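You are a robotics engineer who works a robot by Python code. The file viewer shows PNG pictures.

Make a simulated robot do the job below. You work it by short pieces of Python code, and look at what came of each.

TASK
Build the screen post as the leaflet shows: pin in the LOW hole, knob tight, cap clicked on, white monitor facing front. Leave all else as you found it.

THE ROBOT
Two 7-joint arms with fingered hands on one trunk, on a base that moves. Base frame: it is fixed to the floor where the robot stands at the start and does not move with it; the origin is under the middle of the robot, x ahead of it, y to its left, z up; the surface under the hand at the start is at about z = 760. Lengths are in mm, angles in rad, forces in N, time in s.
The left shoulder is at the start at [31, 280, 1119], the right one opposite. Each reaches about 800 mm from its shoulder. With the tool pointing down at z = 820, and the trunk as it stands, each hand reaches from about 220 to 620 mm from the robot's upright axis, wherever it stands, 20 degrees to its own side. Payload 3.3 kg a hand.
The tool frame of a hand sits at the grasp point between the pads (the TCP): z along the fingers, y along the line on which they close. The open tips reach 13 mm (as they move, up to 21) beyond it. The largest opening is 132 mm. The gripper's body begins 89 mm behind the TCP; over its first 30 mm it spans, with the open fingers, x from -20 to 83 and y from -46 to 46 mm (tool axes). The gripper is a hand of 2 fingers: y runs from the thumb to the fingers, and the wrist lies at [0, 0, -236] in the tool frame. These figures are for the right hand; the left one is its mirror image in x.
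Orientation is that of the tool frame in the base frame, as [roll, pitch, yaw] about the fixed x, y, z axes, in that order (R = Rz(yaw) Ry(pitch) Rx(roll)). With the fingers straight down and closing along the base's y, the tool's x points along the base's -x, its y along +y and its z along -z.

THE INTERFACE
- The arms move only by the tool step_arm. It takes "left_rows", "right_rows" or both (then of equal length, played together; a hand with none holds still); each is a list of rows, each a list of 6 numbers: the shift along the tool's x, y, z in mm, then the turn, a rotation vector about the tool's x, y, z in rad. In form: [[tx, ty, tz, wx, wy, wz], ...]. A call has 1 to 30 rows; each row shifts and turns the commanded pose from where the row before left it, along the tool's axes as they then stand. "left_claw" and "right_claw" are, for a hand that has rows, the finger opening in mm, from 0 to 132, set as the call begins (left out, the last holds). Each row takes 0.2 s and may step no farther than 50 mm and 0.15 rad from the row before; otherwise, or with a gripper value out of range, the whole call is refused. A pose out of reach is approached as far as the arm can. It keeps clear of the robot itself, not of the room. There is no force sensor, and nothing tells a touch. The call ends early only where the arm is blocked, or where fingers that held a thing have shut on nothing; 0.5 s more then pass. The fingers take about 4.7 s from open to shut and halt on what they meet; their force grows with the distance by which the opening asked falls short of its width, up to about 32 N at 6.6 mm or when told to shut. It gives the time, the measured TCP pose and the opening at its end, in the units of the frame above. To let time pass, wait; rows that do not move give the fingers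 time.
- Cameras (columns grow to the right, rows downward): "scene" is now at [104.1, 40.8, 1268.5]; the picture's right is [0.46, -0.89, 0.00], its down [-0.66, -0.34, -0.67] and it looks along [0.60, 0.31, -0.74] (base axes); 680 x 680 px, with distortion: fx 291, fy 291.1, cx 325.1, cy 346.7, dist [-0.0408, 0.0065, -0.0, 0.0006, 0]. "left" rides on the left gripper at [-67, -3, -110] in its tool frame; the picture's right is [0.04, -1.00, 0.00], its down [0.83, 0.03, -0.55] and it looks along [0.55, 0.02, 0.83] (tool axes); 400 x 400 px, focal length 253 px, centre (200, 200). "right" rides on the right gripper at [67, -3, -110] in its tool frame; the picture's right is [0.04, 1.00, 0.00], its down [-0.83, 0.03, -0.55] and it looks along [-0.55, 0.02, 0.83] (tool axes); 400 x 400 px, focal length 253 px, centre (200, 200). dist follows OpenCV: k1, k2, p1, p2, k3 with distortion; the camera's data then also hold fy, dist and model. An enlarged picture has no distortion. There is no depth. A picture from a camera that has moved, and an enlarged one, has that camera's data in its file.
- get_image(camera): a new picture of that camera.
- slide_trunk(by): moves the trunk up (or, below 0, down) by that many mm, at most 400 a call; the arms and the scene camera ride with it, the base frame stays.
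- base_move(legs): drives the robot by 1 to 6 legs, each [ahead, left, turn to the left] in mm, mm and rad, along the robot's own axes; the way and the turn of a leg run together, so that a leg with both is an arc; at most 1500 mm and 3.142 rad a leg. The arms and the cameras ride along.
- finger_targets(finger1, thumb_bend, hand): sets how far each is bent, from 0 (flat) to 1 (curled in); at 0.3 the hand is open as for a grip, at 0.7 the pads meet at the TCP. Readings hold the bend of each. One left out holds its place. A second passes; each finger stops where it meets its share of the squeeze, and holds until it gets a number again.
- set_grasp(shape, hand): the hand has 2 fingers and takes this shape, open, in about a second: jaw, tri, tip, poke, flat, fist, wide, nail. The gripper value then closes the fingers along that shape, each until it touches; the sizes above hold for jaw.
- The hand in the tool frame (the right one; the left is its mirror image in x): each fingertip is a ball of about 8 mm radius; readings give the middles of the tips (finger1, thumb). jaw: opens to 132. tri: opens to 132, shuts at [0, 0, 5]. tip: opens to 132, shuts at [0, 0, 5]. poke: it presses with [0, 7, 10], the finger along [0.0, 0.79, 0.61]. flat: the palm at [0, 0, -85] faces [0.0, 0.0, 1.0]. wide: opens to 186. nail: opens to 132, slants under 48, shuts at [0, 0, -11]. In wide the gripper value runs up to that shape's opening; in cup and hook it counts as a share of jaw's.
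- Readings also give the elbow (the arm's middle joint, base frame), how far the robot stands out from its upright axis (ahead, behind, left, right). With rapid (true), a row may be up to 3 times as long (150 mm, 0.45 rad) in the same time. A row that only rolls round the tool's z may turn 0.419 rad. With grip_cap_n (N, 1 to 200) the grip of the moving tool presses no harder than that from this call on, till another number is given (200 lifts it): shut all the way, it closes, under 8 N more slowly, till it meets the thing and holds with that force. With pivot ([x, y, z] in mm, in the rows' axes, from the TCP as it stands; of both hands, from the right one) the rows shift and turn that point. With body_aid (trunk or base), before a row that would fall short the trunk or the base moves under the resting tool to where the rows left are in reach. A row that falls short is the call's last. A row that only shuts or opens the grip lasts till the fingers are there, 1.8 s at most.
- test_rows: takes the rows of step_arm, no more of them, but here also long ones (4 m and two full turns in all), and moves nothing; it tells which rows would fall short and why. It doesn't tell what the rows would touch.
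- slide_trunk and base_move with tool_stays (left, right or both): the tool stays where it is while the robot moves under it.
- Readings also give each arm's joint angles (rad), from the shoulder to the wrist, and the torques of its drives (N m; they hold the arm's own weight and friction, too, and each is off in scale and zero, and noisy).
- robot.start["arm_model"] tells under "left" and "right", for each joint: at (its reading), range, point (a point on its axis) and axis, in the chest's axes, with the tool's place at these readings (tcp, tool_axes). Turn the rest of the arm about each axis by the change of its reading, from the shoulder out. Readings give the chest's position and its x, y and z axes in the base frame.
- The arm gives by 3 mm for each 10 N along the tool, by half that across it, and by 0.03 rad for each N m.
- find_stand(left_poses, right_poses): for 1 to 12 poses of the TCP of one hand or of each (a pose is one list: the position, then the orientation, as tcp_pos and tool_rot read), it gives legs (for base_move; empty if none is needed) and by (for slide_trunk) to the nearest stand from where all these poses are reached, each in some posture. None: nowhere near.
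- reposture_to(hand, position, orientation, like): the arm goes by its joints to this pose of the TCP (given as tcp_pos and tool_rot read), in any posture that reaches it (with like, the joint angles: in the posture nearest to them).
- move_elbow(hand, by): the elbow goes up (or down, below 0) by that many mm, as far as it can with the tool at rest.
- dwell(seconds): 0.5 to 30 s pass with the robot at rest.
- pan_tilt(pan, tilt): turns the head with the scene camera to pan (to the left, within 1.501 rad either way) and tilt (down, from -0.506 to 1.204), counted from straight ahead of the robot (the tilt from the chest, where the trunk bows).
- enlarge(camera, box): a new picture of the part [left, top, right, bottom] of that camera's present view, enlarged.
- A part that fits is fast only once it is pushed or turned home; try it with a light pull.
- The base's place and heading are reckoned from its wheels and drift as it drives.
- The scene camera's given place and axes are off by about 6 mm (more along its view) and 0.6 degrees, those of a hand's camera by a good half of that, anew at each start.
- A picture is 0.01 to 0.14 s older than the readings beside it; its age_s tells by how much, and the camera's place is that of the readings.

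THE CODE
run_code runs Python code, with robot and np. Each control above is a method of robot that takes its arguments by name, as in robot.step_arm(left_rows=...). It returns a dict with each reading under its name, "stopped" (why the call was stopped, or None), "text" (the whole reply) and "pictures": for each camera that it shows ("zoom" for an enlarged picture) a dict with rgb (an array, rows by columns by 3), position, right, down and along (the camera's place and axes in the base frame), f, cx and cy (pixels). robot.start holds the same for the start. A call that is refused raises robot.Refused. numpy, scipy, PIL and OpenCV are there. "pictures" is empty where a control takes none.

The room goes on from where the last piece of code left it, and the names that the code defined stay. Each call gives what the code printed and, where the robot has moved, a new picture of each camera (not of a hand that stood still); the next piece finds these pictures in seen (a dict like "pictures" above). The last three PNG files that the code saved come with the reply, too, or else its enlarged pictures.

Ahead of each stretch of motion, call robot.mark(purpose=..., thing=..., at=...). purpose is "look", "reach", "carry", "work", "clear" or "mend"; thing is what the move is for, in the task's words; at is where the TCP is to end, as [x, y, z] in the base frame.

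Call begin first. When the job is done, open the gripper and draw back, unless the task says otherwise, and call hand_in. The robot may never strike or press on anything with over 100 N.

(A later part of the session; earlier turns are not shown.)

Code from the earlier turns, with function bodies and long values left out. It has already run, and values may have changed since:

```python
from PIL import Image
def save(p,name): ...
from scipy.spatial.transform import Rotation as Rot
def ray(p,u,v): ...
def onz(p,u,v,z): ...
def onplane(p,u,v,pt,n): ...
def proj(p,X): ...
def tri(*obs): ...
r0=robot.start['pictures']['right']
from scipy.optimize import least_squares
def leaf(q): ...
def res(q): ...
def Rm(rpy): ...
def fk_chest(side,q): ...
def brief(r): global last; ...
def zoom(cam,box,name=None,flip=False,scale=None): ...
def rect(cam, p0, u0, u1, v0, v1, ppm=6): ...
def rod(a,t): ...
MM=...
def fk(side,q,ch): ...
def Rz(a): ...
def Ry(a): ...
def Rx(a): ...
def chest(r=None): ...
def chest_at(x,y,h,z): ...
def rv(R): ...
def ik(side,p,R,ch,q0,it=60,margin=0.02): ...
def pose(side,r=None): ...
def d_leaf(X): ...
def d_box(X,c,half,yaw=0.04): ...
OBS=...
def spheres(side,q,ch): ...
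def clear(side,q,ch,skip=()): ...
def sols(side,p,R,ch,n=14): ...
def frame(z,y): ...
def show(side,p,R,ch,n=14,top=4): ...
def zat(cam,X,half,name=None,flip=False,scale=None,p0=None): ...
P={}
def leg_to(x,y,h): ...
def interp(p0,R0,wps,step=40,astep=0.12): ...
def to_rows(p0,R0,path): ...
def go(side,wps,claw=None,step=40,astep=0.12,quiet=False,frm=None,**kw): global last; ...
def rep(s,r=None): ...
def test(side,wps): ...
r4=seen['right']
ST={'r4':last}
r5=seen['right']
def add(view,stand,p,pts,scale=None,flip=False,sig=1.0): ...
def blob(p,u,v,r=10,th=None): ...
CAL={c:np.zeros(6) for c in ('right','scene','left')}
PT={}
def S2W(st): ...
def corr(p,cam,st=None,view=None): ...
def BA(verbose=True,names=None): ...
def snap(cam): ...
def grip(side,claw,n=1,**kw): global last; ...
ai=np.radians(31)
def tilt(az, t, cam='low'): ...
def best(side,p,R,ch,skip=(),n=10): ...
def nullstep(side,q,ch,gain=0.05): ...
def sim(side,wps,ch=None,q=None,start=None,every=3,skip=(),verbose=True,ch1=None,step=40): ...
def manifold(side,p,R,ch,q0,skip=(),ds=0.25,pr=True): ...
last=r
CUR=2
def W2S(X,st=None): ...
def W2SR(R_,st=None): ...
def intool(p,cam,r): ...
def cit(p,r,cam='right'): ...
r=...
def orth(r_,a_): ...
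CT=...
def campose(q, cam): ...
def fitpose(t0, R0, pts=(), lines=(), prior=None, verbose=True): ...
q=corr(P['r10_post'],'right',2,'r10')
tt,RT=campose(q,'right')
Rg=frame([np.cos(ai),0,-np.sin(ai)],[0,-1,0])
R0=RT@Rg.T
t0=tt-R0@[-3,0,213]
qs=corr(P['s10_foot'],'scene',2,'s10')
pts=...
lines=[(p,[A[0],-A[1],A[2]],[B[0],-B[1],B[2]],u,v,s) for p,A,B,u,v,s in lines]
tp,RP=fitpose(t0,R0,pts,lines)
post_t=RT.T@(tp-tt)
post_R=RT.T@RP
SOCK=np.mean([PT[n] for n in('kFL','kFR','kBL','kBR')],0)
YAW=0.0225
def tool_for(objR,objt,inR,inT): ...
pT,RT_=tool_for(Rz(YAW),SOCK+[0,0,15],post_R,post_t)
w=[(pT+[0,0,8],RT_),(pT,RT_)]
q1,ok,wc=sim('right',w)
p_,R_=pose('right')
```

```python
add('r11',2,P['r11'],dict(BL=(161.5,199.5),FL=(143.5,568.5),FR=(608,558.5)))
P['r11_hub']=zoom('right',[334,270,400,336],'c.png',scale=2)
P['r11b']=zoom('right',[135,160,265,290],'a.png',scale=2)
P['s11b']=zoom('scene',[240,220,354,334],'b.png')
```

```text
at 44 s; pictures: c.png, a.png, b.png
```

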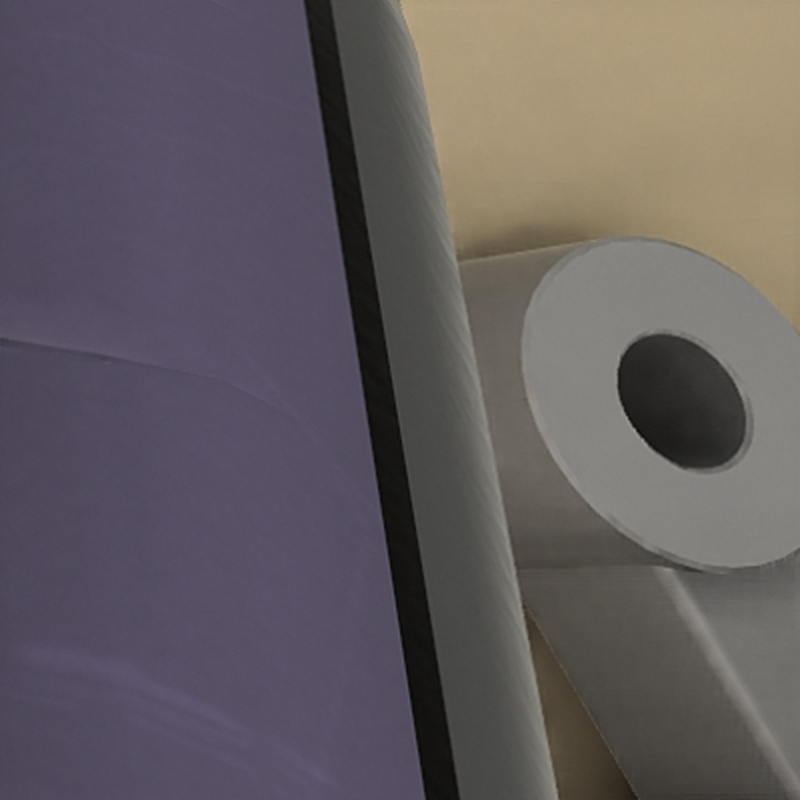

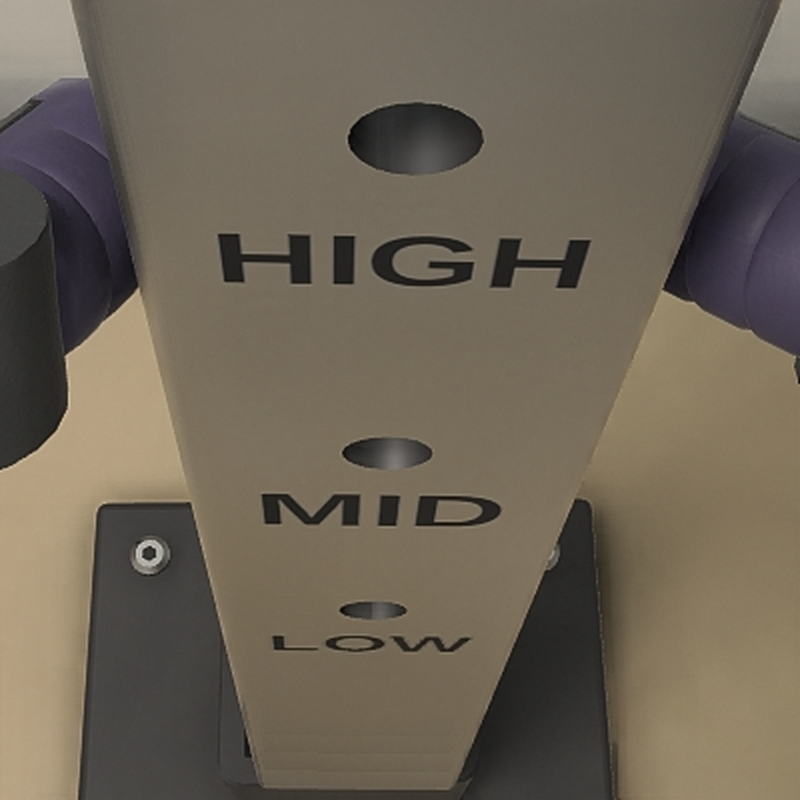

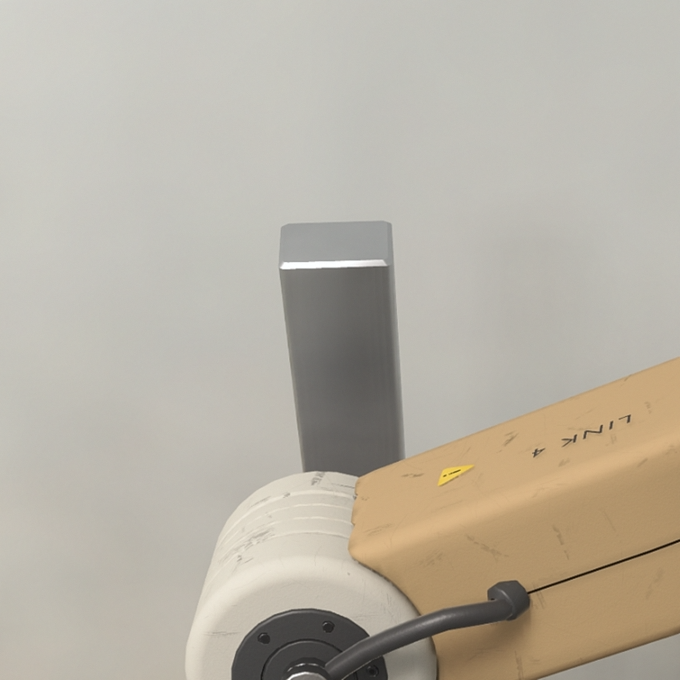

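```python
add('r11',2,P['r11_hub'],dict(hub=(686,401)),sig=1.5)
BA(names=['FL','FR','BL','BR','hub']); SOCK=np.mean([PT[n] for n in('kFL','kFR','kBL','kBR')],0); print(SOCK, np.arctan2(*(PT['FR']-PT['FL']+PT['BR']-PT['BL'])[:2]*[1,-1]))
def fitpost(view,p,H,M,L,left,right,bot,extra=()):
    q=corr(p,'right',CUR,view); tt,RT=campose(q,'right'); R0=RT@post_R; t0=tt+RT@post_t
    pts=[(q,[-14,0,243],H[0]/2,H[1]/2+0.8,.5),(q,[-14,0,188],M[0]/2,M[1]/2+0.2,.5),(q,[-14,0,133],L[0]/2,L[1]/2,.5)]+list(extra)
    lines=[(q,[-13,20,0],[-13,20,300],u/2,v/2,1.) for u,v in left]+[(q,[-13,-20,0],[-13,-20,300],u/2,v/2,1.) for u,v in right]+[(q,[-14,-20,0],[-14,20,0],u/2,v/2,.4) for u,v in bot]
    tp,RP=fitpose(t0,R0,pts,lines)
    print('bottom - socket',(tp-SOCK).round(2),'rot',rv(RP@Rz(YAW).T).round(4)); return RT.T@(tp-tt),RT.T@RP,tt,RT
qs=corr(P['s11b'],'scene',2)
post_t,post_R,tt,RT=fitpost('r11',P['r11b'],(416,138.5),(387,453),(373,610.5),[(72,0),(261,783)],[(781,0),(459,783)],[(272,788),(448,790)],[(qs,[0,0,400],335,242,4)])
print(tt,W2S(tt),pose('right')[0])
```

```text
right [-1.106 -1.789 -0.937  0.003  0.004  0.005]
scene [-0.238 -2.873  0.421  0.     0.002  0.006]
left [ 0.  0.  0.  0. -0. -0.]
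{1: array([0., 0., 0.]), 0: array([ 0.135, -8.727, -0.014]), 2: array([ 1.053, -2.325, -0.001])}
BL [768.6  50.6 773.1] [0.5 0.5 0.6]
BR [771.  -49.8 773.1] [0.6 0.6 0.6]
FL [688.6  48.7 773.1] [0.6 0.6 0.6]
FR [690.9 -51.7 773.1] [0.6 0.6 0.6]
hub [ 692.  -277.8  796.9] [1.2 1.  1.3]
rms 0.5 []
[729.721  -0.583 820.219] 0.023683842480851487
res [-0.8  0.5  0.7 -1.   0.7 -0.6 -0.1 -0.4  0.3  1.3 -0.7  0.4  0.3  0.3] 
sd [0.103 0.205 0.347 0.001 0.001 0.005]
bottom - socket [-10.87  -2.05  15.56] rot [-0.     0.049 -0.025]
[ 726.631   -3.462 1049.52 ] [ 725.58    -1.108 1049.52 ] [ 726.2   -1.  1051.6]
at 44 s; pictures: none, as the robot has not moved
```

```python
def toolW(objR,objt,inR,inT):
    R=objR@inR.T; return np.array(objt,float)-R@inT,R
YAW=0.0235
pT,RT_=toolW(Rz(YAW),SOCK+[0,0,4],post_R,post_t)
go('right',[(pT,RT_)],frm=(tt,RT),step=4,astep=0.02)
ST['r12']=last
P['r12']=zoom('right',[135,220,255,340],'a.png',scale=2)
P['r12b']=zoom('right',[135,165,265,295],'b.png',scale=2)
```

```text
right t 44.7 [ 726.9    0.6 1039.8] [-3.141, -1.078, 0.015] err [-0.2  2.   1.7] [ 0.001  0.002 -0.001] w 35.4 elb [549.5, -176.2, 1320.5] 
   q [1.101, 0.389, -1.831, 1.374, -1.052, -1.419, -1.564] tq [14.91, 0.65, 5.5, 0.93, -0.09, -1.16, -0.08] chest [121.9, -37.1, 1454.3] (82, 'leaf', 'wrist')
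at 45 s; pictures: scene, right, a.png, b.png
```

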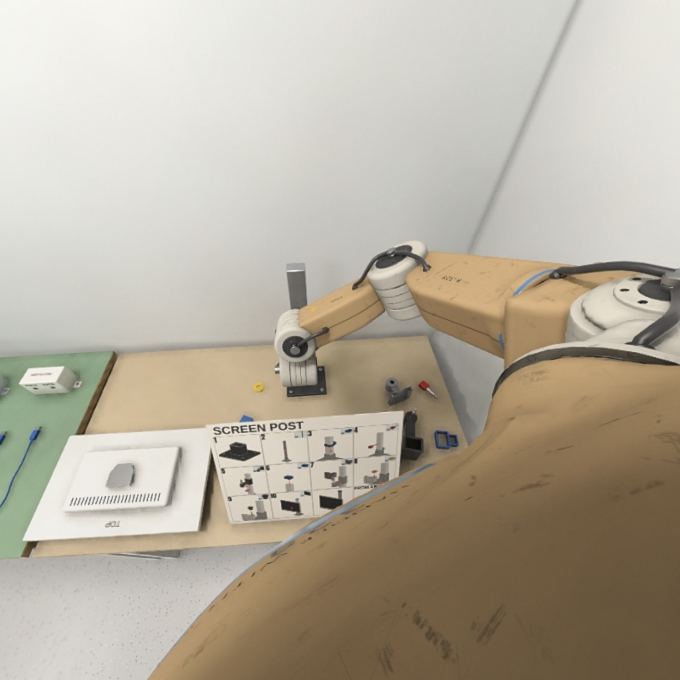

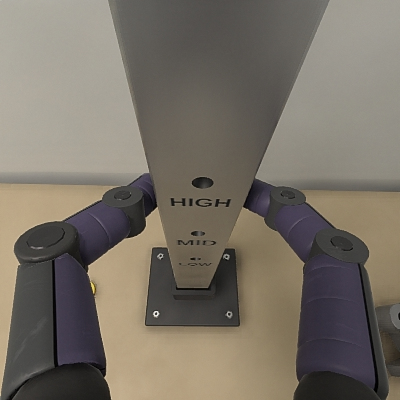

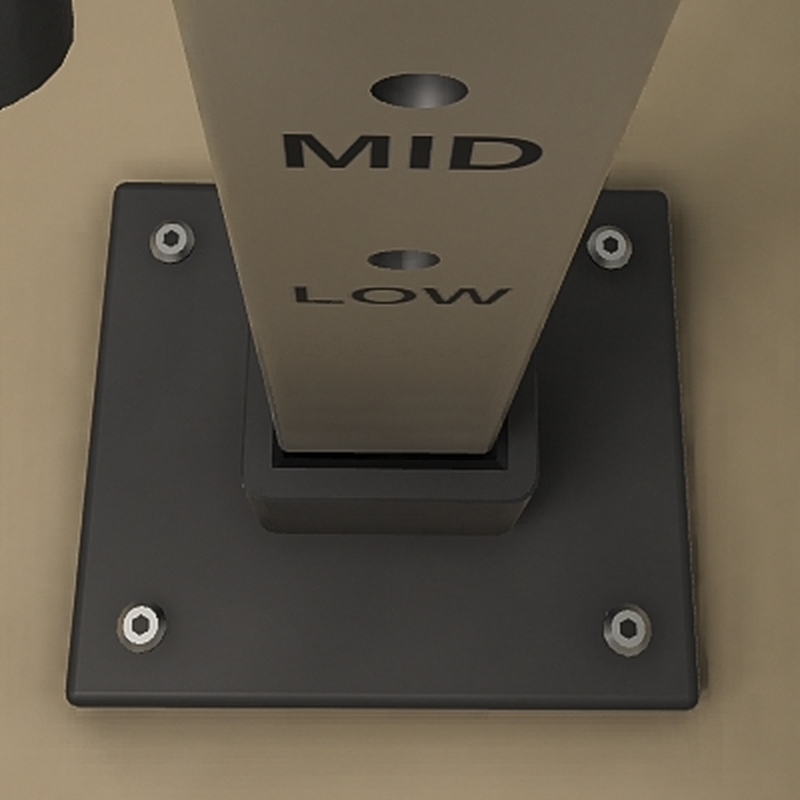

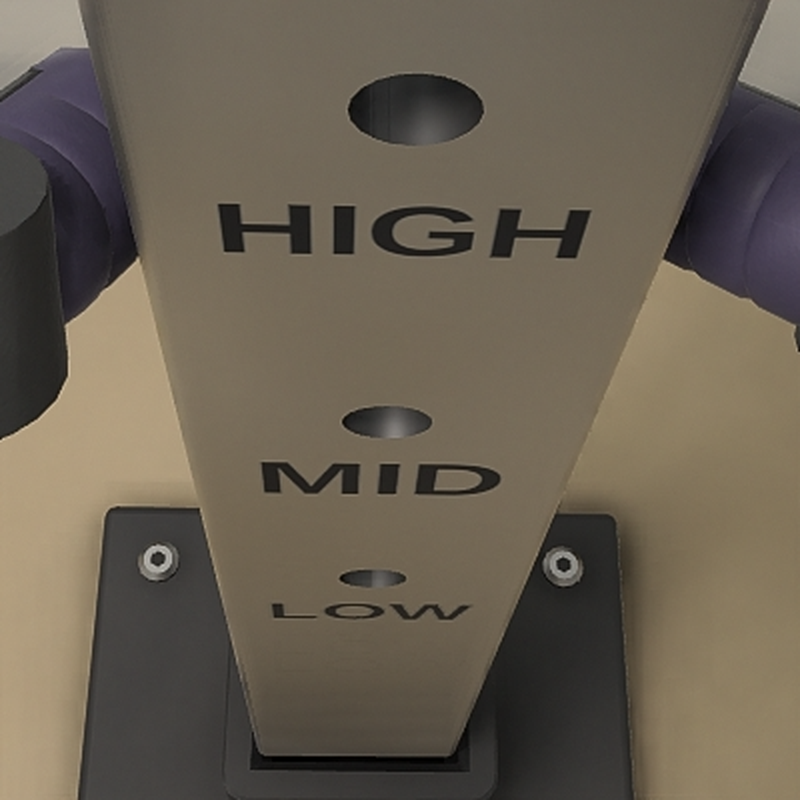

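```python
add('r12',2,P['r12'],dict(BL=(171,238),BR=(610.5,244.5),FL=(140.5,625),FR=(628,628),kFL=(272,467),kFR=(508,470)))
BA(verbose=False); SOCK=np.mean([PT[n] for n in('kFL','kFR','kBL','kBR')],0)
post_t,post_R,tt,RT=fitpost('r12',P['r12b'],(416,109),(387,422),(373,578),[(78,0),(260,748)],[(770,0),(459,748)],[(272,755),(448,756.5)])
```

```text
res [-0.6  0.4  0.6 -1.   0.6 -0.1  0.3  1.2 -0.5  0.3  0.2  0.2] 
sd [0.109 0.206 0.357 0.001 0.001 0.005]
bottom - socket [-0.04  0.73  4.58] rot [0.002 0.    0.002]
at 45 s; pictures: none, as the robot has not moved
```

```python
def rel(side,steps,**kw):
    # steps: list of (world shift from the start, step size)
    p0,R0=pose(side); Rw=S2W(CUR)[0].T
    return go(side,[(p0+Rw@np.array(d,float),R0,s) for d,s in steps],**kw)
rel('right',[([0,-0.7,-3],3),([0,-0.9,-12],3),([0,-1.0,-32],5)])
P['r13']=zoom('right',[125,200,275,350],'a.png',scale=2); print(last['right_fingertips'])
```

```text
right t 47.1 [ 726.    -0.8 1007.1] [3.141, -1.078, 0.015] err [-0.9 -0.4 -0.7] [-0.001 -0.    -0.001] w 35.4 elb [542.1, -159.5, 1318.1] 
   q [1.105, 0.321, -2.0, 1.262, -0.892, -1.335, -1.569] tq [14.86, 0.15, 4.7, 0.08, -0.04, -1.27, -0.07] chest [121.8, -37.0, 1454.2] (52, 'leaf', 'wrist')
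[[0.8, 23.0, 5.2], [0.4, -25.4, 3.8]]
at 47 s; pictures: scene, right, a.png
```

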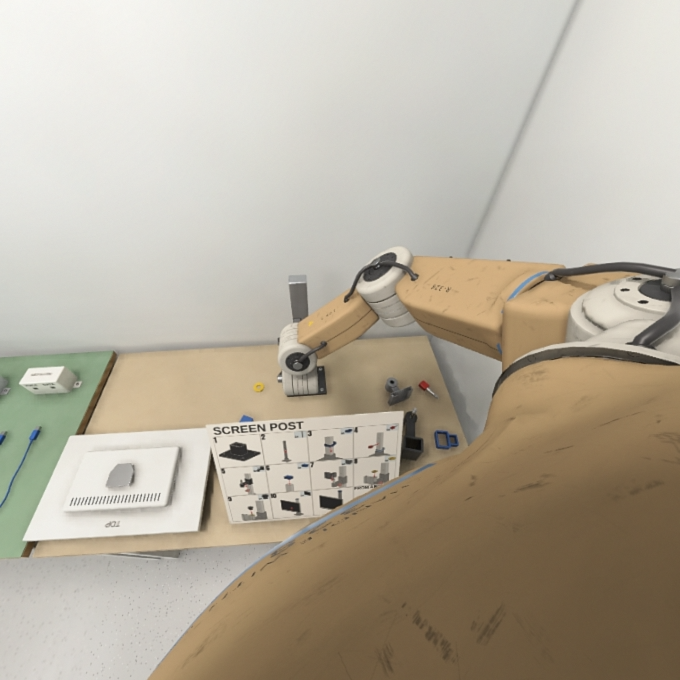

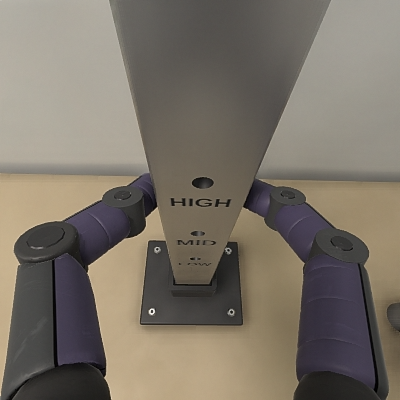

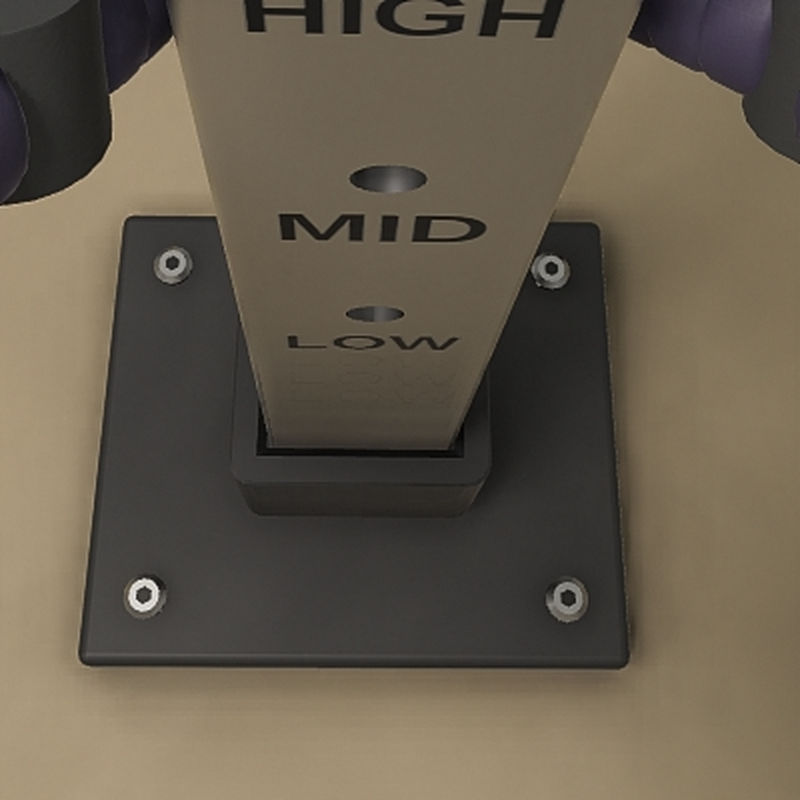

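```python
robot.mark(purpose="work", thing="post", at=[726,-1,983])
rel('right',[([0.3,0,-16],6),([0.3,0,-26],3)])
P['r14']=zoom('right',[135,165,265,295],'a.png',scale=2); print(last['right_fingertips']); P['r14b']=zoom('right',[125,200,275,350],'b.png',scale=2)
```

```text
right t 49.0 [727.    0.8 984.3] [-3.136, -1.082, 0.011] err [0.7 1.6 3.2] [ 0.003 -0.004  0.001] w 35.5 elb [529.2, -146.7, 1307.2] 
   q [1.084, 0.258, -2.105, 1.147, -0.775, -1.271, -1.585] tq [8.1, -0.31, 2.8, 0.35, -0.11, 0.68, -0.1] chest [118.5, -36.6, 1455.5] (31, 'leaf', 'wrist')
[[0.8, 23.0, 5.2], [0.4, -25.4, 3.8]]
at 49 s; pictures: scene, right, a.png, b.png
```

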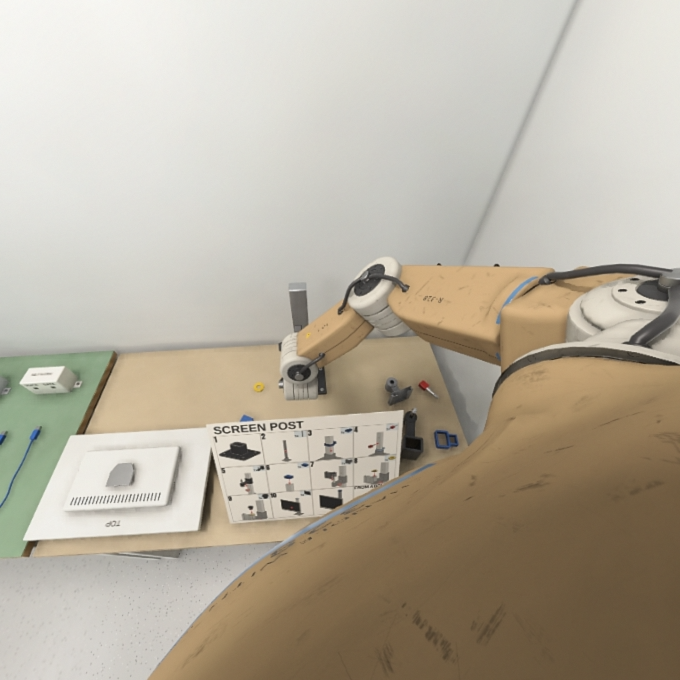

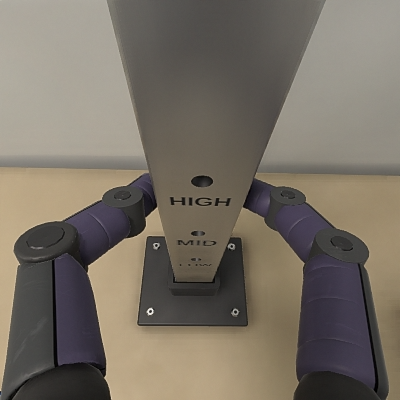

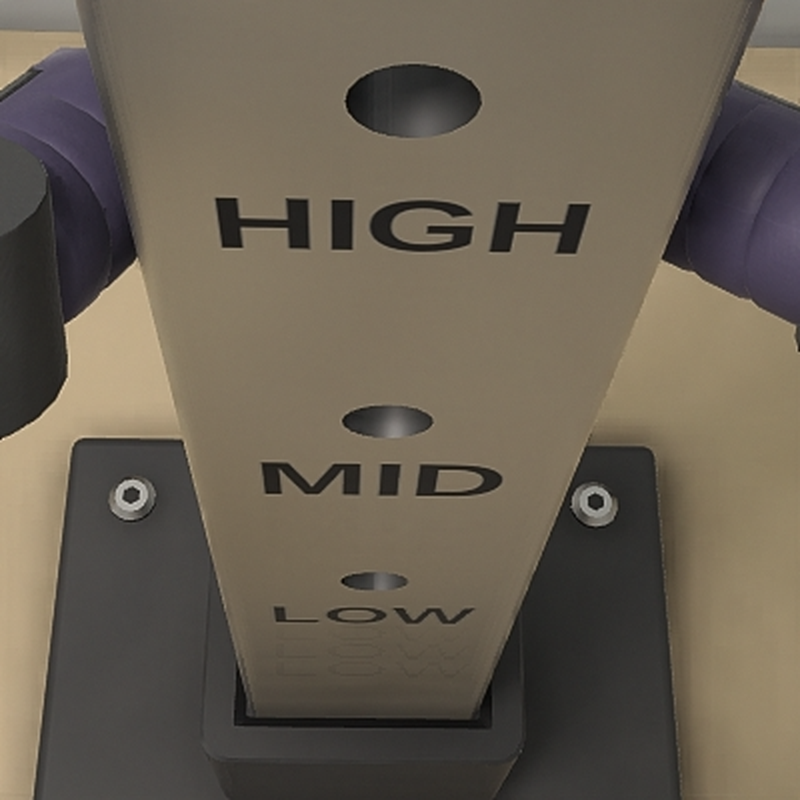

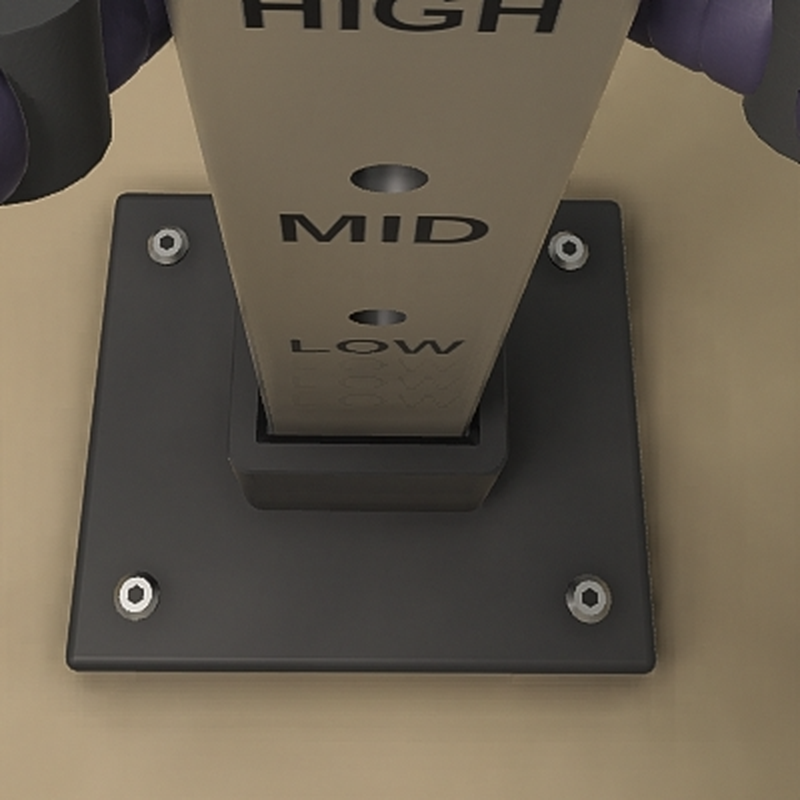

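```python
add('r14',2,P['r14b'],dict(BL=(166.5,242.5),BR=(569,247.5),FL=(135.5,595),FR=(589.5,597.5),kFL=(256,442),kFR=(480,443)))
BA(verbose=False); SOCK=np.mean([PT[n] for n in('kFL','kFR','kBL','kBR')],0)
_=fitpost('r14',P['r14'],(413.5,100.5),(388,421.5),(374,581),[(75,0),(247,700)],[(767,0),(480,700)],[])
q=corr(P['s10_parts'],'scene',2,'s10')
for n,uv,z in [('ring',(414,416),773),('ring',(491,420),773),('ring',(510,514),773),('ring',(429,510),773),('loop',(544,441),772),('loop',(557,500),772),('ringbot',(460,527),760)]: print(n,onz(q,*uv,z))
OBS['post']=lambda X:d_box(X,[729,1,970],[14,20,200],0.022)
Rr=tilt(-6,40); Gr=np.array([504,-410,772.]); p_,R_=pose('right')
w=[([675,0,1060],R_),([610,-220,1070],tilt(-4,52)),([520,-370,980],tilt(-6,42)),(Gr-Rr[:,2]*50+[0,0,50],Rr),(Gr,Rr)]
q1,ok,wc=sim('right',w,every=1)
```

```text
res [ 0.3  0.4 -0.5 -0.9  0.2  0.1  0.3  0.9 -0.  -1.2] 
sd [0.257 0.258 0.378 0.001 0.002 0.011]
bottom - socket [ -0.15   0.24 -48.52] rot [0.002 0.001 0.005]
ring [ 532.185 -380.916  773.   ]
ring [ 528.102 -419.157  773.   ]
ring [ 480.872 -413.395  773.   ]
ring [ 484.847 -374.51   773.   ]
loop [ 516.36  -442.727  772.   ]
loop [ 486.763 -439.113  772.   ]
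ringbot [ 480.055 -392.626  760.   ]
0 [ 709.   -1. 1011.] True [ 1.06  0.33 -1.93  1.3  -0.94 -1.41 -1.57] elb [ 536. -164. 1309.] (48, 'leaf', 'wrist')
1 [ 692.   -0. 1036.] True [ 0.97  0.39 -1.67  1.42 -1.11 -1.58 -1.6 ] elb [ 534. -185. 1295.] (66, 'leaf', 'hand')
2 [ 675.    0. 1060.] True [ 0.81  0.43 -1.35  1.56 -1.21 -1.76 -1.73] elb [ 521. -209. 1269.] (80, 'leaf', 'hand')
3 [ 672.   -8. 1060.] True [ 0.79  0.46 -1.34  1.6  -1.22 -1.77 -1.85] elb [ 521. -220. 1268.] (80, 'leaf', 'hand')
4 [ 670.  -17. 1061.] True [ 0.77  0.49 -1.33  1.65 -1.23 -1.78 -1.97] elb [ 522. -231. 1267.] (80, 'leaf', 'hand')
5 [ 668.  -25. 1061.] True [ 0.75  0.53 -1.31  1.7  -1.23 -1.78 -2.09] elb [ 522. -242. 1266.] (79, 'leaf', 'hand')
6 [ 665.  -34. 1062.] True [ 0.73  0.56 -1.3   1.75 -1.23 -1.78 -2.22] elb [ 523. -253. 1266.] (79, 'leaf', 'hand')
7 [ 662.  -42. 1062.] True [ 0.71  0.59 -1.29  1.79 -1.22 -1.78 -2.34] elb [ 523. -263. 1267.] (79, 'leaf', 'hand')
8 [ 660.  -51. 1062.] True [ 0.69  0.63 -1.28  1.84 -1.22 -1.77 -2.47] elb [ 523. -274. 1267.] (80, 'leaf', 'hand')
9 [ 658.  -59. 1063.] True [ 0.68  0.66 -1.27  1.88 -1.21 -1.77 -2.6 ] elb [ 523. -284. 1268.] (80, 'leaf', 'hand')
10 [ 655.  -68. 1063.] True [ 0.66  0.69 -1.25  1.91 -1.2  -1.76 -2.73] elb [ 522. -294. 1270.] (80, 'leaf', 'hand')
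11 [ 652.  -76. 1063.] True [ 0.64  0.72 -1.24  1.95 -1.2  -1.76 -2.85] elb [ 521. -303. 1271.] (81, 'leaf', 'palm')
12 [ 650.  -85. 1064.] True [ 0.61  0.75 -1.22  1.98 -1.19 -1.75 -2.99] elb [ 520. -313. 1272.] (79, 'leaf', 'palm')
13 [ 648.  -93. 1064.] False [ 0.47  0.7  -0.99  1.98 -1.46 -1.79 -3.  ] elb [ 499. -317. 1251.] (77, 'leaf', 'palm')
worst (48, 'leaf', 'wrist') n 41
at 49 s; pictures: none, as the robot has not moved
```

```python
q=corr(P['s6_post'],'scene',1,'s6'); e=onz(q,440,576,SOCK[2]-0.5); print(e,onplane(q,440,653,e,[1,0.0235,0]))
q=corr(P['r9_foot'],'right',1,'r9'); ci=SOCK+Rz(YAW)@[-14.3,20.3,0]
for z in (818,775,770,765): print(z,proj(q,[ci[0],ci[1],z])*2)
im=P['r9_foot']['rgb'][230:310,100:180].astype(float); Image.fromarray(np.clip(im*6,0,255).astype(np.uint8)).resize((800,800),Image.BICUBIC).save('a.png')
Rr=tilt(-6,60,'up'); Gr=np.array([500,-409,772.]); p_,R_=pose('right')
w=[([675,0,1070],R_),([620,-220,1085],Rr),([500,-385,1020],Rr),([480,-400,940],Rr)]
q1,ok,wc=sim('right',w,every=1)
c0=chest(); ch=(c0[0]-[0,0,100],c0[1])
q2,ok,wc=sim('right',[(Gr,Rr)],ch=ch,q=q1,every=1)
```

```text
[708.599  -0.51  819.672] [708.625  -1.64  771.012]
818 [277.114 579.509]
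775 [276.38  538.263]
770 [276.304 533.969]
765 [276.229 529.768]
0 [ 709.   -1. 1015.] True [ 1.06  0.33 -1.91  1.31 -0.95 -1.42 -1.57] elb [ 537. -166. 1309.] (52, 'leaf', 'wrist')
1 [ 692.   -0. 1042.] True [ 0.95  0.4  -1.61  1.45 -1.14 -1.6  -1.61] elb [ 534. -190. 1293.] (69, 'post', 'cam')
2 [ 675.    0. 1070.] True [ 0.77  0.43 -1.27  1.59 -1.24 -1.8  -1.78] elb [ 517. -215. 1264.] (86, 'post', 'cam')
3 [ 666.  -37. 1072.] True [ 0.65  0.53 -1.16  1.75 -1.2  -1.87 -1.86] elb [ 510. -255. 1252.] (86, 'leaf', 'hand')
4 [ 657.  -73. 1075.] True [ 0.55  0.64 -1.11  1.9  -1.13 -1.9  -1.93] elb [ 504. -292. 1250.] (84, 'leaf', 'hand')
5 [ 648. -110. 1078.] True [ 0.48  0.74 -1.09  2.02 -1.06 -1.91 -1.96] elb [ 501. -327. 1256.] (83, 'leaf', 'hand')
6 [ 638. -147. 1080.] True [ 0.42  0.85 -1.1   2.12 -1.   -1.92 -1.95] elb [ 499. -358. 1268.] (83, 'leaf', 'hand')
7 [ 629. -183. 1082.] True [ 0.37  0.96 -1.13  2.21 -0.97 -1.92 -1.9 ] elb [ 497. -386. 1285.] (66, 'rwall', 'upper')
8 [ 620. -220. 1085.] True [ 0.33  1.06 -1.17  2.28 -0.96 -1.92 -1.82] elb [ 496. -410. 1304.] (42, 'rwall', 'upper')
9 [ 600. -248. 1074.] True [ 0.31  1.09 -1.27  2.28 -1.03 -1.97 -1.64] elb [ 492. -418. 1308.] (34, 'rwall', 'upper')
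10 [ 580. -275. 1063.] True [ 0.89  1.06 -2.2   2.28 -0.65 -2.   -1.52] elb [ 538. -380. 1341.] (71, 'leaf', 'hand')
11 [ 560. -302. 1052.] False [ 1.04  0.96 -2.56  2.25 -0.49 -2.   -1.4 ] elb [ 552. -352. 1344.] (71, 'leaf', 'palm')
worst (34, 'rwall', 'upper') n 18
0 [ 555. -320.  921.] True [ 0.92  0.89 -2.56  2.12 -0.53 -2.   -1.27] elb [ 542. -345. 1219.] (39, 'leaf', 'palm')
1 [ 544. -338.  891.] True [ 0.8   0.83 -2.55  1.98 -0.55 -1.98 -1.16] elb [ 529. -338. 1195.] (57, 'leaf', 'palm')
2 [ 533. -356.  861.] True [ 0.69  0.76 -2.55  1.82 -0.57 -1.94 -1.06] elb [ 512. -332. 1170.] (66, 'leaf', 'fore')
3 [ 522. -374.  831.] True [ 0.58  0.68 -2.55  1.65 -0.58 -1.89 -0.97] elb [ 491. -326. 1147.] (71, 'leaf', 'fore')
4 [ 511. -391.  802.] True [ 0.47  0.6  -2.56  1.45 -0.58 -1.81 -0.88] elb [ 465. -320. 1124.] (63, 'table', 'hand')
5 [ 500. -409.  772.] True [ 0.35  0.5  -2.56  1.2  -0.64 -1.71 -0.76] elb [ 430. -315. 1101.] (33, 'table', 'hand')
worst (33, 'table', 'hand') n 6
at 49 s; pictures: a.png
```

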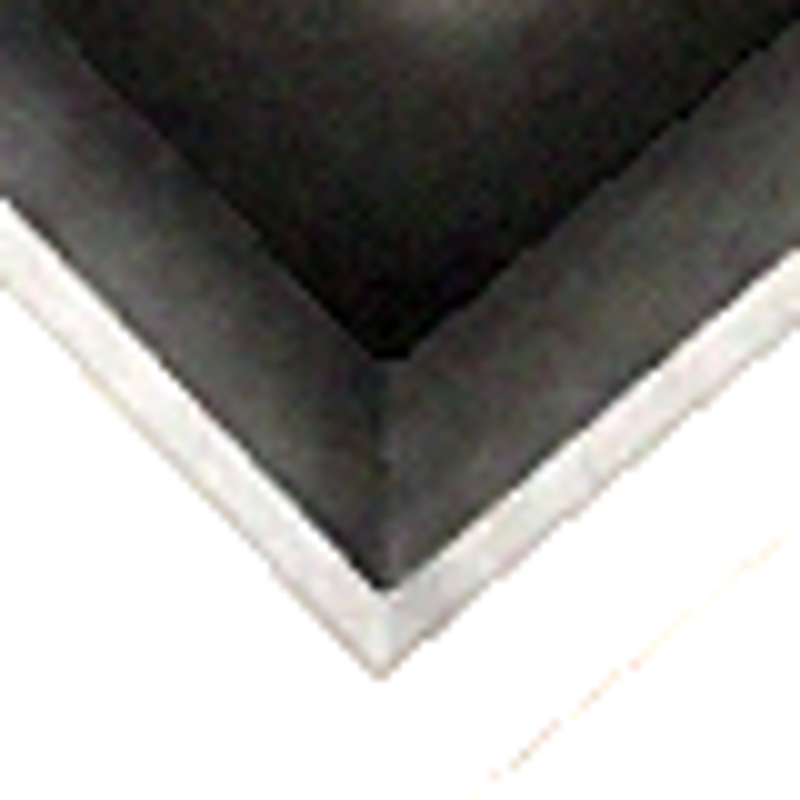

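```python
def roll(R,t): return R@Rz(np.radians(t))
Rr=tilt(-6,38); Gr=np.array([501,-409,773.5]); p_,R_=pose('right')
w=[([675,0,1075],R_),([645,-130,1090],roll(tilt(-2,50,'up'),40)),([590,-290,1040],roll(tilt(-5,36,'up'),100)),([510,-385,930],roll(tilt(-6,30,'up'),160)),([490,-405,850],tilt(-6,30)),(Gr,Rr)]
q1,ok,wc=sim('right',w,every=2)
```

```text
0 [ 709.   -1. 1016.] True [ 1.06  0.34 -1.9   1.32 -0.96 -1.43 -1.57] elb [ 538. -167. 1310.] (52, 'post', 'cam')
2 [ 675.    0. 1075.] True [ 0.75  0.44 -1.22  1.61 -1.25 -1.82 -1.8 ] elb [ 516. -217. 1262.] (87, 'post', 'cam')
4 [ 666.  -37. 1079.] True [ 0.61  0.56 -1.07  1.82 -1.08 -1.83 -1.85] elb [ 509. -266. 1251.] (95, 'post', 'cam')
6 [ 658.  -74. 1084.] True [ 0.48  0.69 -0.96  2.   -0.91 -1.81 -1.86] elb [ 500. -313. 1251.] (107, 'leaf', 'hand')
8 [ 649. -111. 1088.] True [ 0.33  0.81 -0.83  2.15 -0.75 -1.76 -1.84] elb [ 488. -358. 1257.] (94, 'rwall', 'upper')
10 [ 640. -146. 1085.] True [ 0.18  0.91 -0.73  2.24 -0.62 -1.7  -1.74] elb [ 475. -395. 1269.] (58, 'rwall', 'upper')
12 [ 628. -178. 1075.] True [ 0.07  1.   -0.68  2.28 -0.52 -1.65 -1.56] elb [ 467. -422. 1285.] (30, 'rwall', 'upper')
14 [ 618. -210. 1065.] True [-0.06  1.11 -0.65  2.32 -0.41 -1.56 -1.36] elb [ 462. -448. 1309.] (4, 'rwall', 'upper')
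16 [ 606. -242. 1055.] True [-0.17  1.24 -0.64  2.34 -0.33 -1.45 -1.1 ] elb [ 464. -469. 1344.] (-16, 'rwall', 'upper')
18 [ 596. -274. 1045.] False [ 1.32  1.31 -2.29  2.34 -0.69 -1.32 -0.09] elb [ 535. -423. 1414.] (28, 'rwall', 'upper')
worst (-19, 'rwall', 'upper') n 34
at 49 s; pictures: none, as the robot has not moved
```

```python
OBS['slider']=lambda X:d_box(X,[520,-300,803],[72,28,44],-0.24)
OBS['head']=lambda X:d_box(X,[668,-287,790],[40,40,30],0.35)
OBS['strut']=lambda X:d_box(X,[460,-10,850],[55,90,90],0.03)
def spheres(side,q,ch):
    t,T,pts,axs=fk(side,q,ch); S=[];N=[]
    def seg(a,b,r,n,name):
        for s in np.linspace(0,1,n): S.append([*(a+(b-a)*s),r]);N.append(name)
    seg(pts[0],pts[1],68,2,'sh'); seg(pts[1],pts[3],58,8,'upper'); seg(pts[3],pts[4],48,6,'fore'); seg(pts[4],pts[5],50,3,'wrist')
    seg(pts[5],t-T[:,2]*145,38,4,'hand'); sg=1 if side=='right' else -1
    seg(t+T@[0,-25,-110],t+T@[0,25,-110],24,3,'palm')
    seg(t+T@[72*sg,0,-112],t+T@[72*sg,0,-130],22,2,'cam')
    if FING[0]:
        for s in (1,-1): seg(t+T@[0,s*(FING[0]/2+8),5],t+T@[0,s*(FING[0]*0.3+34),-38],12,3,'fing')
    return np.array(S),N
FING=[80]
Rr=tilt(-6,36)
w=[([680,0,1030],R_),([670,-130,990],roll(tilt(-2,38,'up'),25)),([640,-290,920],roll(tilt(-5,15,'up'),90)),([560,-400,880],roll(tilt(-6,15,'up'),155)),([505,-409,830],tilt(-6,26)),(Gr,Rr)]
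q1,ok,wc=sim('right',w,every=2)
```

```text
0 [ 703.   -0. 1009.] True [ 1.04  0.32 -1.91  1.3  -0.94 -1.43 -1.57] elb [ 534. -164. 1305.] (16, 'post', 'fing')
2 [ 678.  -22. 1023.] True [ 0.88  0.46 -1.56  1.51 -1.09 -1.6  -1.61] elb [ 532. -212. 1283.] (19, 'post', 'fing')
4 [ 675.  -65. 1010.] True [ 0.8   0.63 -1.42  1.66 -1.03 -1.5  -1.61] elb [ 536. -265. 1283.] (17, 'post', 'fing')
6 [ 672. -108.  997.] True [ 0.73  0.8  -1.33  1.77 -0.96 -1.34 -1.58] elb [ 536. -315. 1294.] (40, 'post', 'fing')
8 [ 667. -145.  984.] True [ 0.66  0.91 -1.26  1.8  -0.93 -1.21 -1.47] elb [ 531. -348. 1303.] (75, 'post', 'fing')
10 [ 662. -174.  971.] True [ 0.57  0.96 -1.16  1.79 -0.94 -1.14 -1.31] elb [ 523. -367. 1303.] (85, 'rwall', 'upper')
12 [ 656. -203.  958.] True [ 0.5   1.02 -1.1   1.77 -0.9  -1.03 -1.16] elb [ 516. -386. 1309.] (66, 'rwall', 'upper')
14 [ 651. -232.  945.] True [ 0.43  1.09 -1.06  1.74 -0.84 -0.9  -1.03] elb [ 510. -405. 1319.] (47, 'rwall', 'upper')
16 [ 645. -261.  933.] True [ 0.36  1.15 -1.03  1.7  -0.77 -0.75 -0.9 ] elb [ 503. -422. 1330.] (30, 'rwall', 'upper')
18 [ 640. -290.  920.] True [ 0.28  1.21 -1.01  1.64 -0.68 -0.58 -0.78] elb [ 497. -437. 1340.] (15, 'rwall', 'upper')
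20 [ 624. -312.  912.] True [ 0.17  1.25 -1.    1.66 -0.57 -0.57 -0.59] elb [ 488. -450. 1347.] (3, 'rwall', 'upper')
22 [ 608. -334.  904.] True [ 0.07  1.29 -1.    1.67 -0.46 -0.55 -0.39] elb [ 480. -460. 1353.] (-7, 'rwall', 'upper')
24 [ 592. -356.  896.] True [-0.03  1.31 -1.    1.67 -0.34 -0.53 -0.2 ] elb [ 474. -468. 1357.] (-15, 'rwall', 'upper')
26 [ 576. -378.  888.] True [-0.13  1.32 -1.01  1.66 -0.22 -0.5  -0.  ] elb [ 467. -474. 1360.] (-22, 'rwall', 'upper')
28 [ 560. -400.  880.] True [-0.21  1.33 -1.02  1.64 -0.12 -0.46  0.19] elb [ 460. -479. 1361.] (-27, 'rwall', 'upper')
30 [ 532. -404.  855.] True [-0.32  1.21 -1.08  1.59  0.19 -0.54  0.26] elb [ 435. -482. 1332.] (-29, 'rwall', 'upper')
32 [ 505. -409.  830.] True [-0.39  1.04 -1.12  1.47  0.46 -0.57  0.31] elb [ 400. -477. 1295.] (-23, 'rwall', 'upper')
34 [ 501. -409.  774.] True [-0.32  0.67 -1.19  0.92  0.69 -0.41  0.25] elb [ 343. -422. 1221.] (-5, 'table', 'fing')
worst (-29, 'rwall', 'upper') n 35
at 49 s; pictures: none, as the robot has not moved
```

```python
q1,ok,wc=sim('right',[([672,0,1050],R_)],every=1)
Rr=tilt(-6,36); pre=np.array([497,-405,850.]); Rpre=tilt(-6,24)
ms=manifold('right',pre,Rpre,chest(),[0.8,0.6,-2.4,1.5,-0.5,-0.9,1.5])
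def jsim(side,qa,qb,ch=None,n=14,pr=True,skip=()):
    ch=ch or chest(); worst=(1e9,)
    for s in np.linspace(0,1,n):
        q=np.array(qa)+(np.array(qb)-qa)*s; t,T,pts,_=fk(side,q,ch); c=clear(side,q,ch,skip); worst=min(worst,c)
        if pr: print(round(s,2),t.round(),T[:,2].round(2),'elb',pts[3].round(),c)
    return worst
jsim('right',q1,ms[0])
```

```text
0 [ 708.   -1. 1008.] True [ 1.06  0.32 -1.94  1.29 -0.92 -1.41 -1.57] elb [ 535. -162. 1308.] (15, 'post', 'fing')
1 [ 690.   -0. 1029.] True [ 0.97  0.38 -1.71  1.4  -1.08 -1.56 -1.59] elb [ 533. -182. 1295.] (22, 'post', 'fing')
2 [ 672.    0. 1050.] True [ 0.83  0.41 -1.43  1.53 -1.18 -1.74 -1.7 ] elb [ 522. -204. 1272.] (35, 'post', 'fing')
worst (15, 'post', 'fing') n 3
   [ 0.55  1.04 -2.53  1.58  0.64 -0.8   0.86] [ 497. -411. 1307.] (20, 'slider', 'fing')
   [ 0.44  1.1  -2.34  1.59  0.61 -0.76  0.76] [ 486. -427. 1311.] (20, 'slider', 'fing')
   [ 0.31  1.13 -2.14  1.59  0.59 -0.73  0.68] [ 475. -440. 1313.] (13, 'rwall', 'upper')
   [ 0.18  1.15 -1.95  1.59  0.56 -0.71  0.61] [ 464. -451. 1314.] (2, 'rwall', 'upper')
   [ 0.04  1.17 -1.76  1.59  0.54 -0.69  0.54] [ 453. -460. 1315.] (-7, 'rwall', 'upper')
   [-0.1   1.17 -1.56  1.6   0.51 -0.67  0.48] [ 442. -468. 1316.] (-15, 'rwall', 'upper')
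   [-0.24  1.16 -1.37  1.6   0.48 -0.65  0.42] [ 429. -476. 1316.] (-23, 'rwall', 'upper')
   [-0.38  1.14 -1.18  1.6   0.45 -0.63  0.35] [ 416. -483. 1316.] (-30, 'rwall', 'upper')
   [-0.5   1.1  -0.98  1.61  0.41 -0.61  0.28] [ 400. -490. 1315.] (-36, 'rwall', 'upper')
   [-0.62  1.05 -0.79  1.61  0.37 -0.59  0.19] [ 382. -495. 1312.] (-41, 'rwall', 'upper')
   [-0.72  0.98 -0.6   1.61  0.31 -0.56  0.1 ] [ 361. -500. 1309.] (-45, 'rwall', 'upper')
   [-0.8   0.9  -0.42  1.62  0.25 -0.55 -0.01] [ 336. -501. 1304.] (-46, 'rwall', 'upper')
   [-0.85  0.79 -0.26  1.62  0.17 -0.53 -0.13] [ 309. -499. 1297.] (-44, 'rwall', 'upper')
   [-0.87  0.68 -0.1   1.62  0.09 -0.52 -0.25] [ 281. -492. 1287.] (-36, 'rwall', 'upper')
   [-0.88  0.56  0.05  1.62  0.   -0.51 -0.38] [ 254. -480. 1276.] (-24, 'rwall', 'upper')
   [-0.86  0.43  0.19  1.62 -0.09 -0.52 -0.52] [ 230. -463. 1264.] (-6, 'rwall', 'upper')
   [-0.83  0.31  0.33  1.62 -0.18 -0.53 -0.66] [ 210. -441. 1250.] (16, 'rwall', 'upper')
   [-0.78  0.19  0.47  1.62 -0.26 -0.55 -0.79] [ 195. -416. 1236.] (20, 'slider', 'fing')
   [-0.72  0.08  0.61  1.61 -0.34 -0.58 -0.93] [ 185. -388. 1223.] (20, 'slider', 'fing')
   [-0.64 -0.02  0.76  1.61 -0.42 -0.61 -1.07] [ 181. -359. 1210.] (20, 'slider', 'fing')
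   [-0.56 -0.11  0.91  1.6  -0.49 -0.65 -1.21] [ 183. -330. 1199.] (20, 'slider', 'fing')
   [-0.46 -0.18  1.06  1.59 -0.55 -0.69 -1.34] [ 189. -302. 1190.] (20, 'slider', 'fing')
   [-0.36 -0.24  1.22  1.59 -0.6  -0.74 -1.48] [ 200. -275. 1182.] (20, 'slider', 'fing')
   [-0.25 -0.28  1.38  1.58 -0.63 -0.79 -1.62] [ 215. -251. 1176.] (20, 'slider', 'fing')
   [-0.14 -0.3   1.54  1.58 -0.66 -0.84 -1.76] [ 233. -229. 1172.] (20, 'slider', 'fing')
   [-0.03 -0.31  1.7   1.58 -0.67 -0.9  -1.9 ] [ 254. -210. 1171.] (20, 'slider', 'fing')
   [ 0.09 -0.31  1.85  1.58 -0.67 -0.95 -2.06] [ 276. -194. 1171.] (20, 'slider', 'fing')
   [ 0.19 -0.29  2.    1.58 -0.65 -1.   -2.22] [ 301. -181. 1173.] (20, 'slider', 'fing')
   [ 0.3  -0.26  2.13  1.59 -0.61 -1.05 -2.39] [ 326. -171. 1177.] (20, 'slider', 'fing')
   [ 0.39 -0.22  2.25  1.59 -0.55 -1.09 -2.57] [ 350. -165. 1182.] (20, 'slider', 'fing')
   [ 0.47 -0.17  2.34  1.6  -0.47 -1.12 -2.75] [ 374. -162. 1189.] (20, 'slider', 'fing')
0.0 [ 672.   -0. 1050.] [ 0.88  0.02 -0.47] elb [ 522. -204. 1272.] (35, 'post', 'fing')
0.08 [ 662.  -30. 1014.] [ 0.85 -0.03 -0.53] elb [ 522. -220. 1269.] (30, 'post', 'fing')
0.15 [650. -60. 980.] [ 0.81 -0.06 -0.58] elb [ 522. -236. 1267.] (27, 'leaf', 'hand')
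0.23 [638. -92. 949.] [ 0.77 -0.09 -0.63] elb [ 522. -252. 1265.] (4, 'leaf', 'hand')
0.31 [ 624. -124.  920.] [ 0.72 -0.11 -0.68] elb [ 521. -269. 1265.] (-16, 'leaf', 'hand')
0.38 [ 610. -156.  896.] [ 0.68 -0.13 -0.72] elb [ 520. -285. 1266.] (-29, 'leaf', 'hand')
0.46 [ 595. -189.  875.] [ 0.63 -0.14 -0.76] elb [ 518. -302. 1267.] (-30, 'leaf', 'hand')
0.54 [ 580. -222.  858.] [ 0.59 -0.14 -0.79] elb [ 516. -319. 1270.] (-31, 'leaf', 'hand')
0.62 [ 565. -255.  846.] [ 0.55 -0.13 -0.82] elb [ 514. -335. 1273.] (-29, 'leaf', 'hand')
0.69 [ 550. -287.  837.] [ 0.51 -0.13 -0.85] elb [ 511. -351. 1278.] (-3, 'slider', 'fing')
0.77 [ 536. -318.  834.] [ 0.48 -0.11 -0.87] elb [ 508. -367. 1284.] (-22, 'slider', 'fing')
0.85 [ 522. -348.  835.] [ 0.45 -0.09 -0.89] elb [ 504. -382. 1291.] (-33, 'slider', 'fing')
0.92 [ 509. -377.  840.] [ 0.42 -0.07 -0.9 ] elb [ 501. -397. 1298.] (-10, 'slider', 'fing')
1.0 [ 497. -405.  850.] [ 0.4  -0.04 -0.91] elb [ 497. -411. 1307.] (20, 'slider', 'fing')
at 49 s; pictures: none, as the robot has not moved
```

```python
FING=[0]
KP={'ring pre':([520,-400,870],tilt(-6,20),()),'ring pick':([501,-409,773],tilt(-6,36),()),'ring top':([741,-1,1190],tilt(91,36),()),'ring bot':([741,-1,845],tilt(91,36),()),
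 'pin pick':([684,-387,773],tilt(-138,16),()),'pin in':([650,-2,903],tilt(1,16),()),
 'sl pick':([515,-299,790],tilt(166,15),('slider',)),'sl top':([690,-2,1210],tilt(1,15),()),'sl bot':([690,-2,940],tilt(1,15),())}
def summ(side,p,R,ch,skip):
    ss=[q for q in sols(side,p,R,ch,8) if (q[2]<0.3 if side=='right' else q[2]>-0.3)]
    if not ss: return '      -      '
    ms=[q for q in manifold(side,p,R,ch,ss[0],skip,ds=0.4,pr=False) if (q[2]<0.3 if side=='right' else q[2]>-0.3)]; lim=MM[side]['lim']
    cs=[clear(side,q,ch,skip)[0] for q in ms]; mg=max(min((q-lim[:,0])[:6].min(),(lim[:,1]-q)[:6].min()) for q in ms)
    return f'{min(cs):4d}..{max(cs):3d}/{mg:.1f}'
for (x,y,h) in [(125,60,37),(125,40,48),(125,90,48)]:
    print('stand',x,y,h)
    for n,(p,R,sk) in KP.items():
        print(f'  {n:10s}',' '.join(summ('right',p,R,chest_at(x,y,np.radians(h),z),sk) for z in (1200,1280,1350,1420,1475)))
```

```text
stand 125 60 37
  ring pre     27.. 61/0.3       -         47.. 49/0.7   46.. 51/0.9   44.. 56/0.9
  ring pick    35.. 37/0.1   28.. 37/0.3   32.. 37/0.5   37.. 37/0.7       -      
  ring top     95.. 95/0.2   95.. 95/0.2   95.. 95/0.4   95.. 95/0.5   95.. 95/0.6
  ring bot     23.. 23/0.7   23.. 23/0.9   23.. 23/0.7       -             -      
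  pin pick         -             -             -             -             -      
  pin in       40.. 40/0.3   40.. 40/0.3   40.. 40/0.4   40.. 40/0.6   40.. 40/0.8
  sl pick      41.. 43/0.6   43.. 43/0.7   43.. 43/0.8   43.. 43/0.9   43.. 43/0.5
  sl top           -        132..132/0.1  132..132/0.2  132..132/0.1  132..132/0.3
  sl bot       25.. 25/0.2   25.. 25/0.3   25.. 25/0.4   25.. 25/0.5   25.. 25/0.7
stand 125 40 48
  ring pre     57.. 64/0.2   39.. 39/0.0   44.. 45/0.5   45.. 49/0.7   51.. 62/0.8
  ring pick        -         32.. 37/0.2   31.. 37/0.4   37.. 37/0.6       -      
  ring top     95.. 95/0.3   94.. 95/0.5   95.. 95/0.6   95.. 95/0.7   95.. 95/0.7
  ring bot     23.. 23/0.8   23.. 23/1.0   23.. 23/1.0   23.. 23/0.5       -      
  pin pick         -         35.. 35/0.7   35.. 35/0.2       -             -      
  pin in       40.. 40/0.1  -31..-28/0.0   40.. 40/0.4   40.. 40/0.6   40.. 40/0.8
  sl pick      43.. 43/0.5   43.. 43/0.7   43.. 43/1.0   43.. 43/1.1   43.. 43/0.7
  sl top           -             -        132..132/0.0  132..132/0.0  132..132/0.1
  sl bot       25.. 25/0.1   25.. 25/0.2   25.. 25/0.4   24.. 25/0.6   25.. 25/0.7
stand 125 90 48
  ring pre     65.. 65/0.1   66.. 66/0.0   49.. 53/0.4   53.. 59/0.6   58.. 66/0.7
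  ring pick        -         32.. 37/0.2   37.. 37/0.4   37.. 37/0.2       -      
  ring top     95.. 95/0.3   95.. 95/0.4   95.. 95/0.5   95.. 95/0.7   95.. 95/0.8
  ring bot     23.. 23/0.9   23.. 23/1.1   23.. 23/1.0   23.. 23/0.5       -      
  pin pick     35.. 35/0.0   35.. 35/0.5       -             -             -      
  pin in       40.. 40/0.1   40.. 40/0.2   40.. 40/0.5   40.. 40/0.7   40.. 40/0.8
  sl pick      43.. 43/0.6       -         43.. 43/1.0   43.. 43/1.0   43.. 43/0.3
  sl top           -        132..132/0.1       -             -        132..132/0.3
  sl bot       25.. 25/0.3   25.. 25/0.2   25.. 25/0.4   25.. 25/0.4   25.. 25/0.7
at 49 s; pictures: none, as the robot has not moved
```

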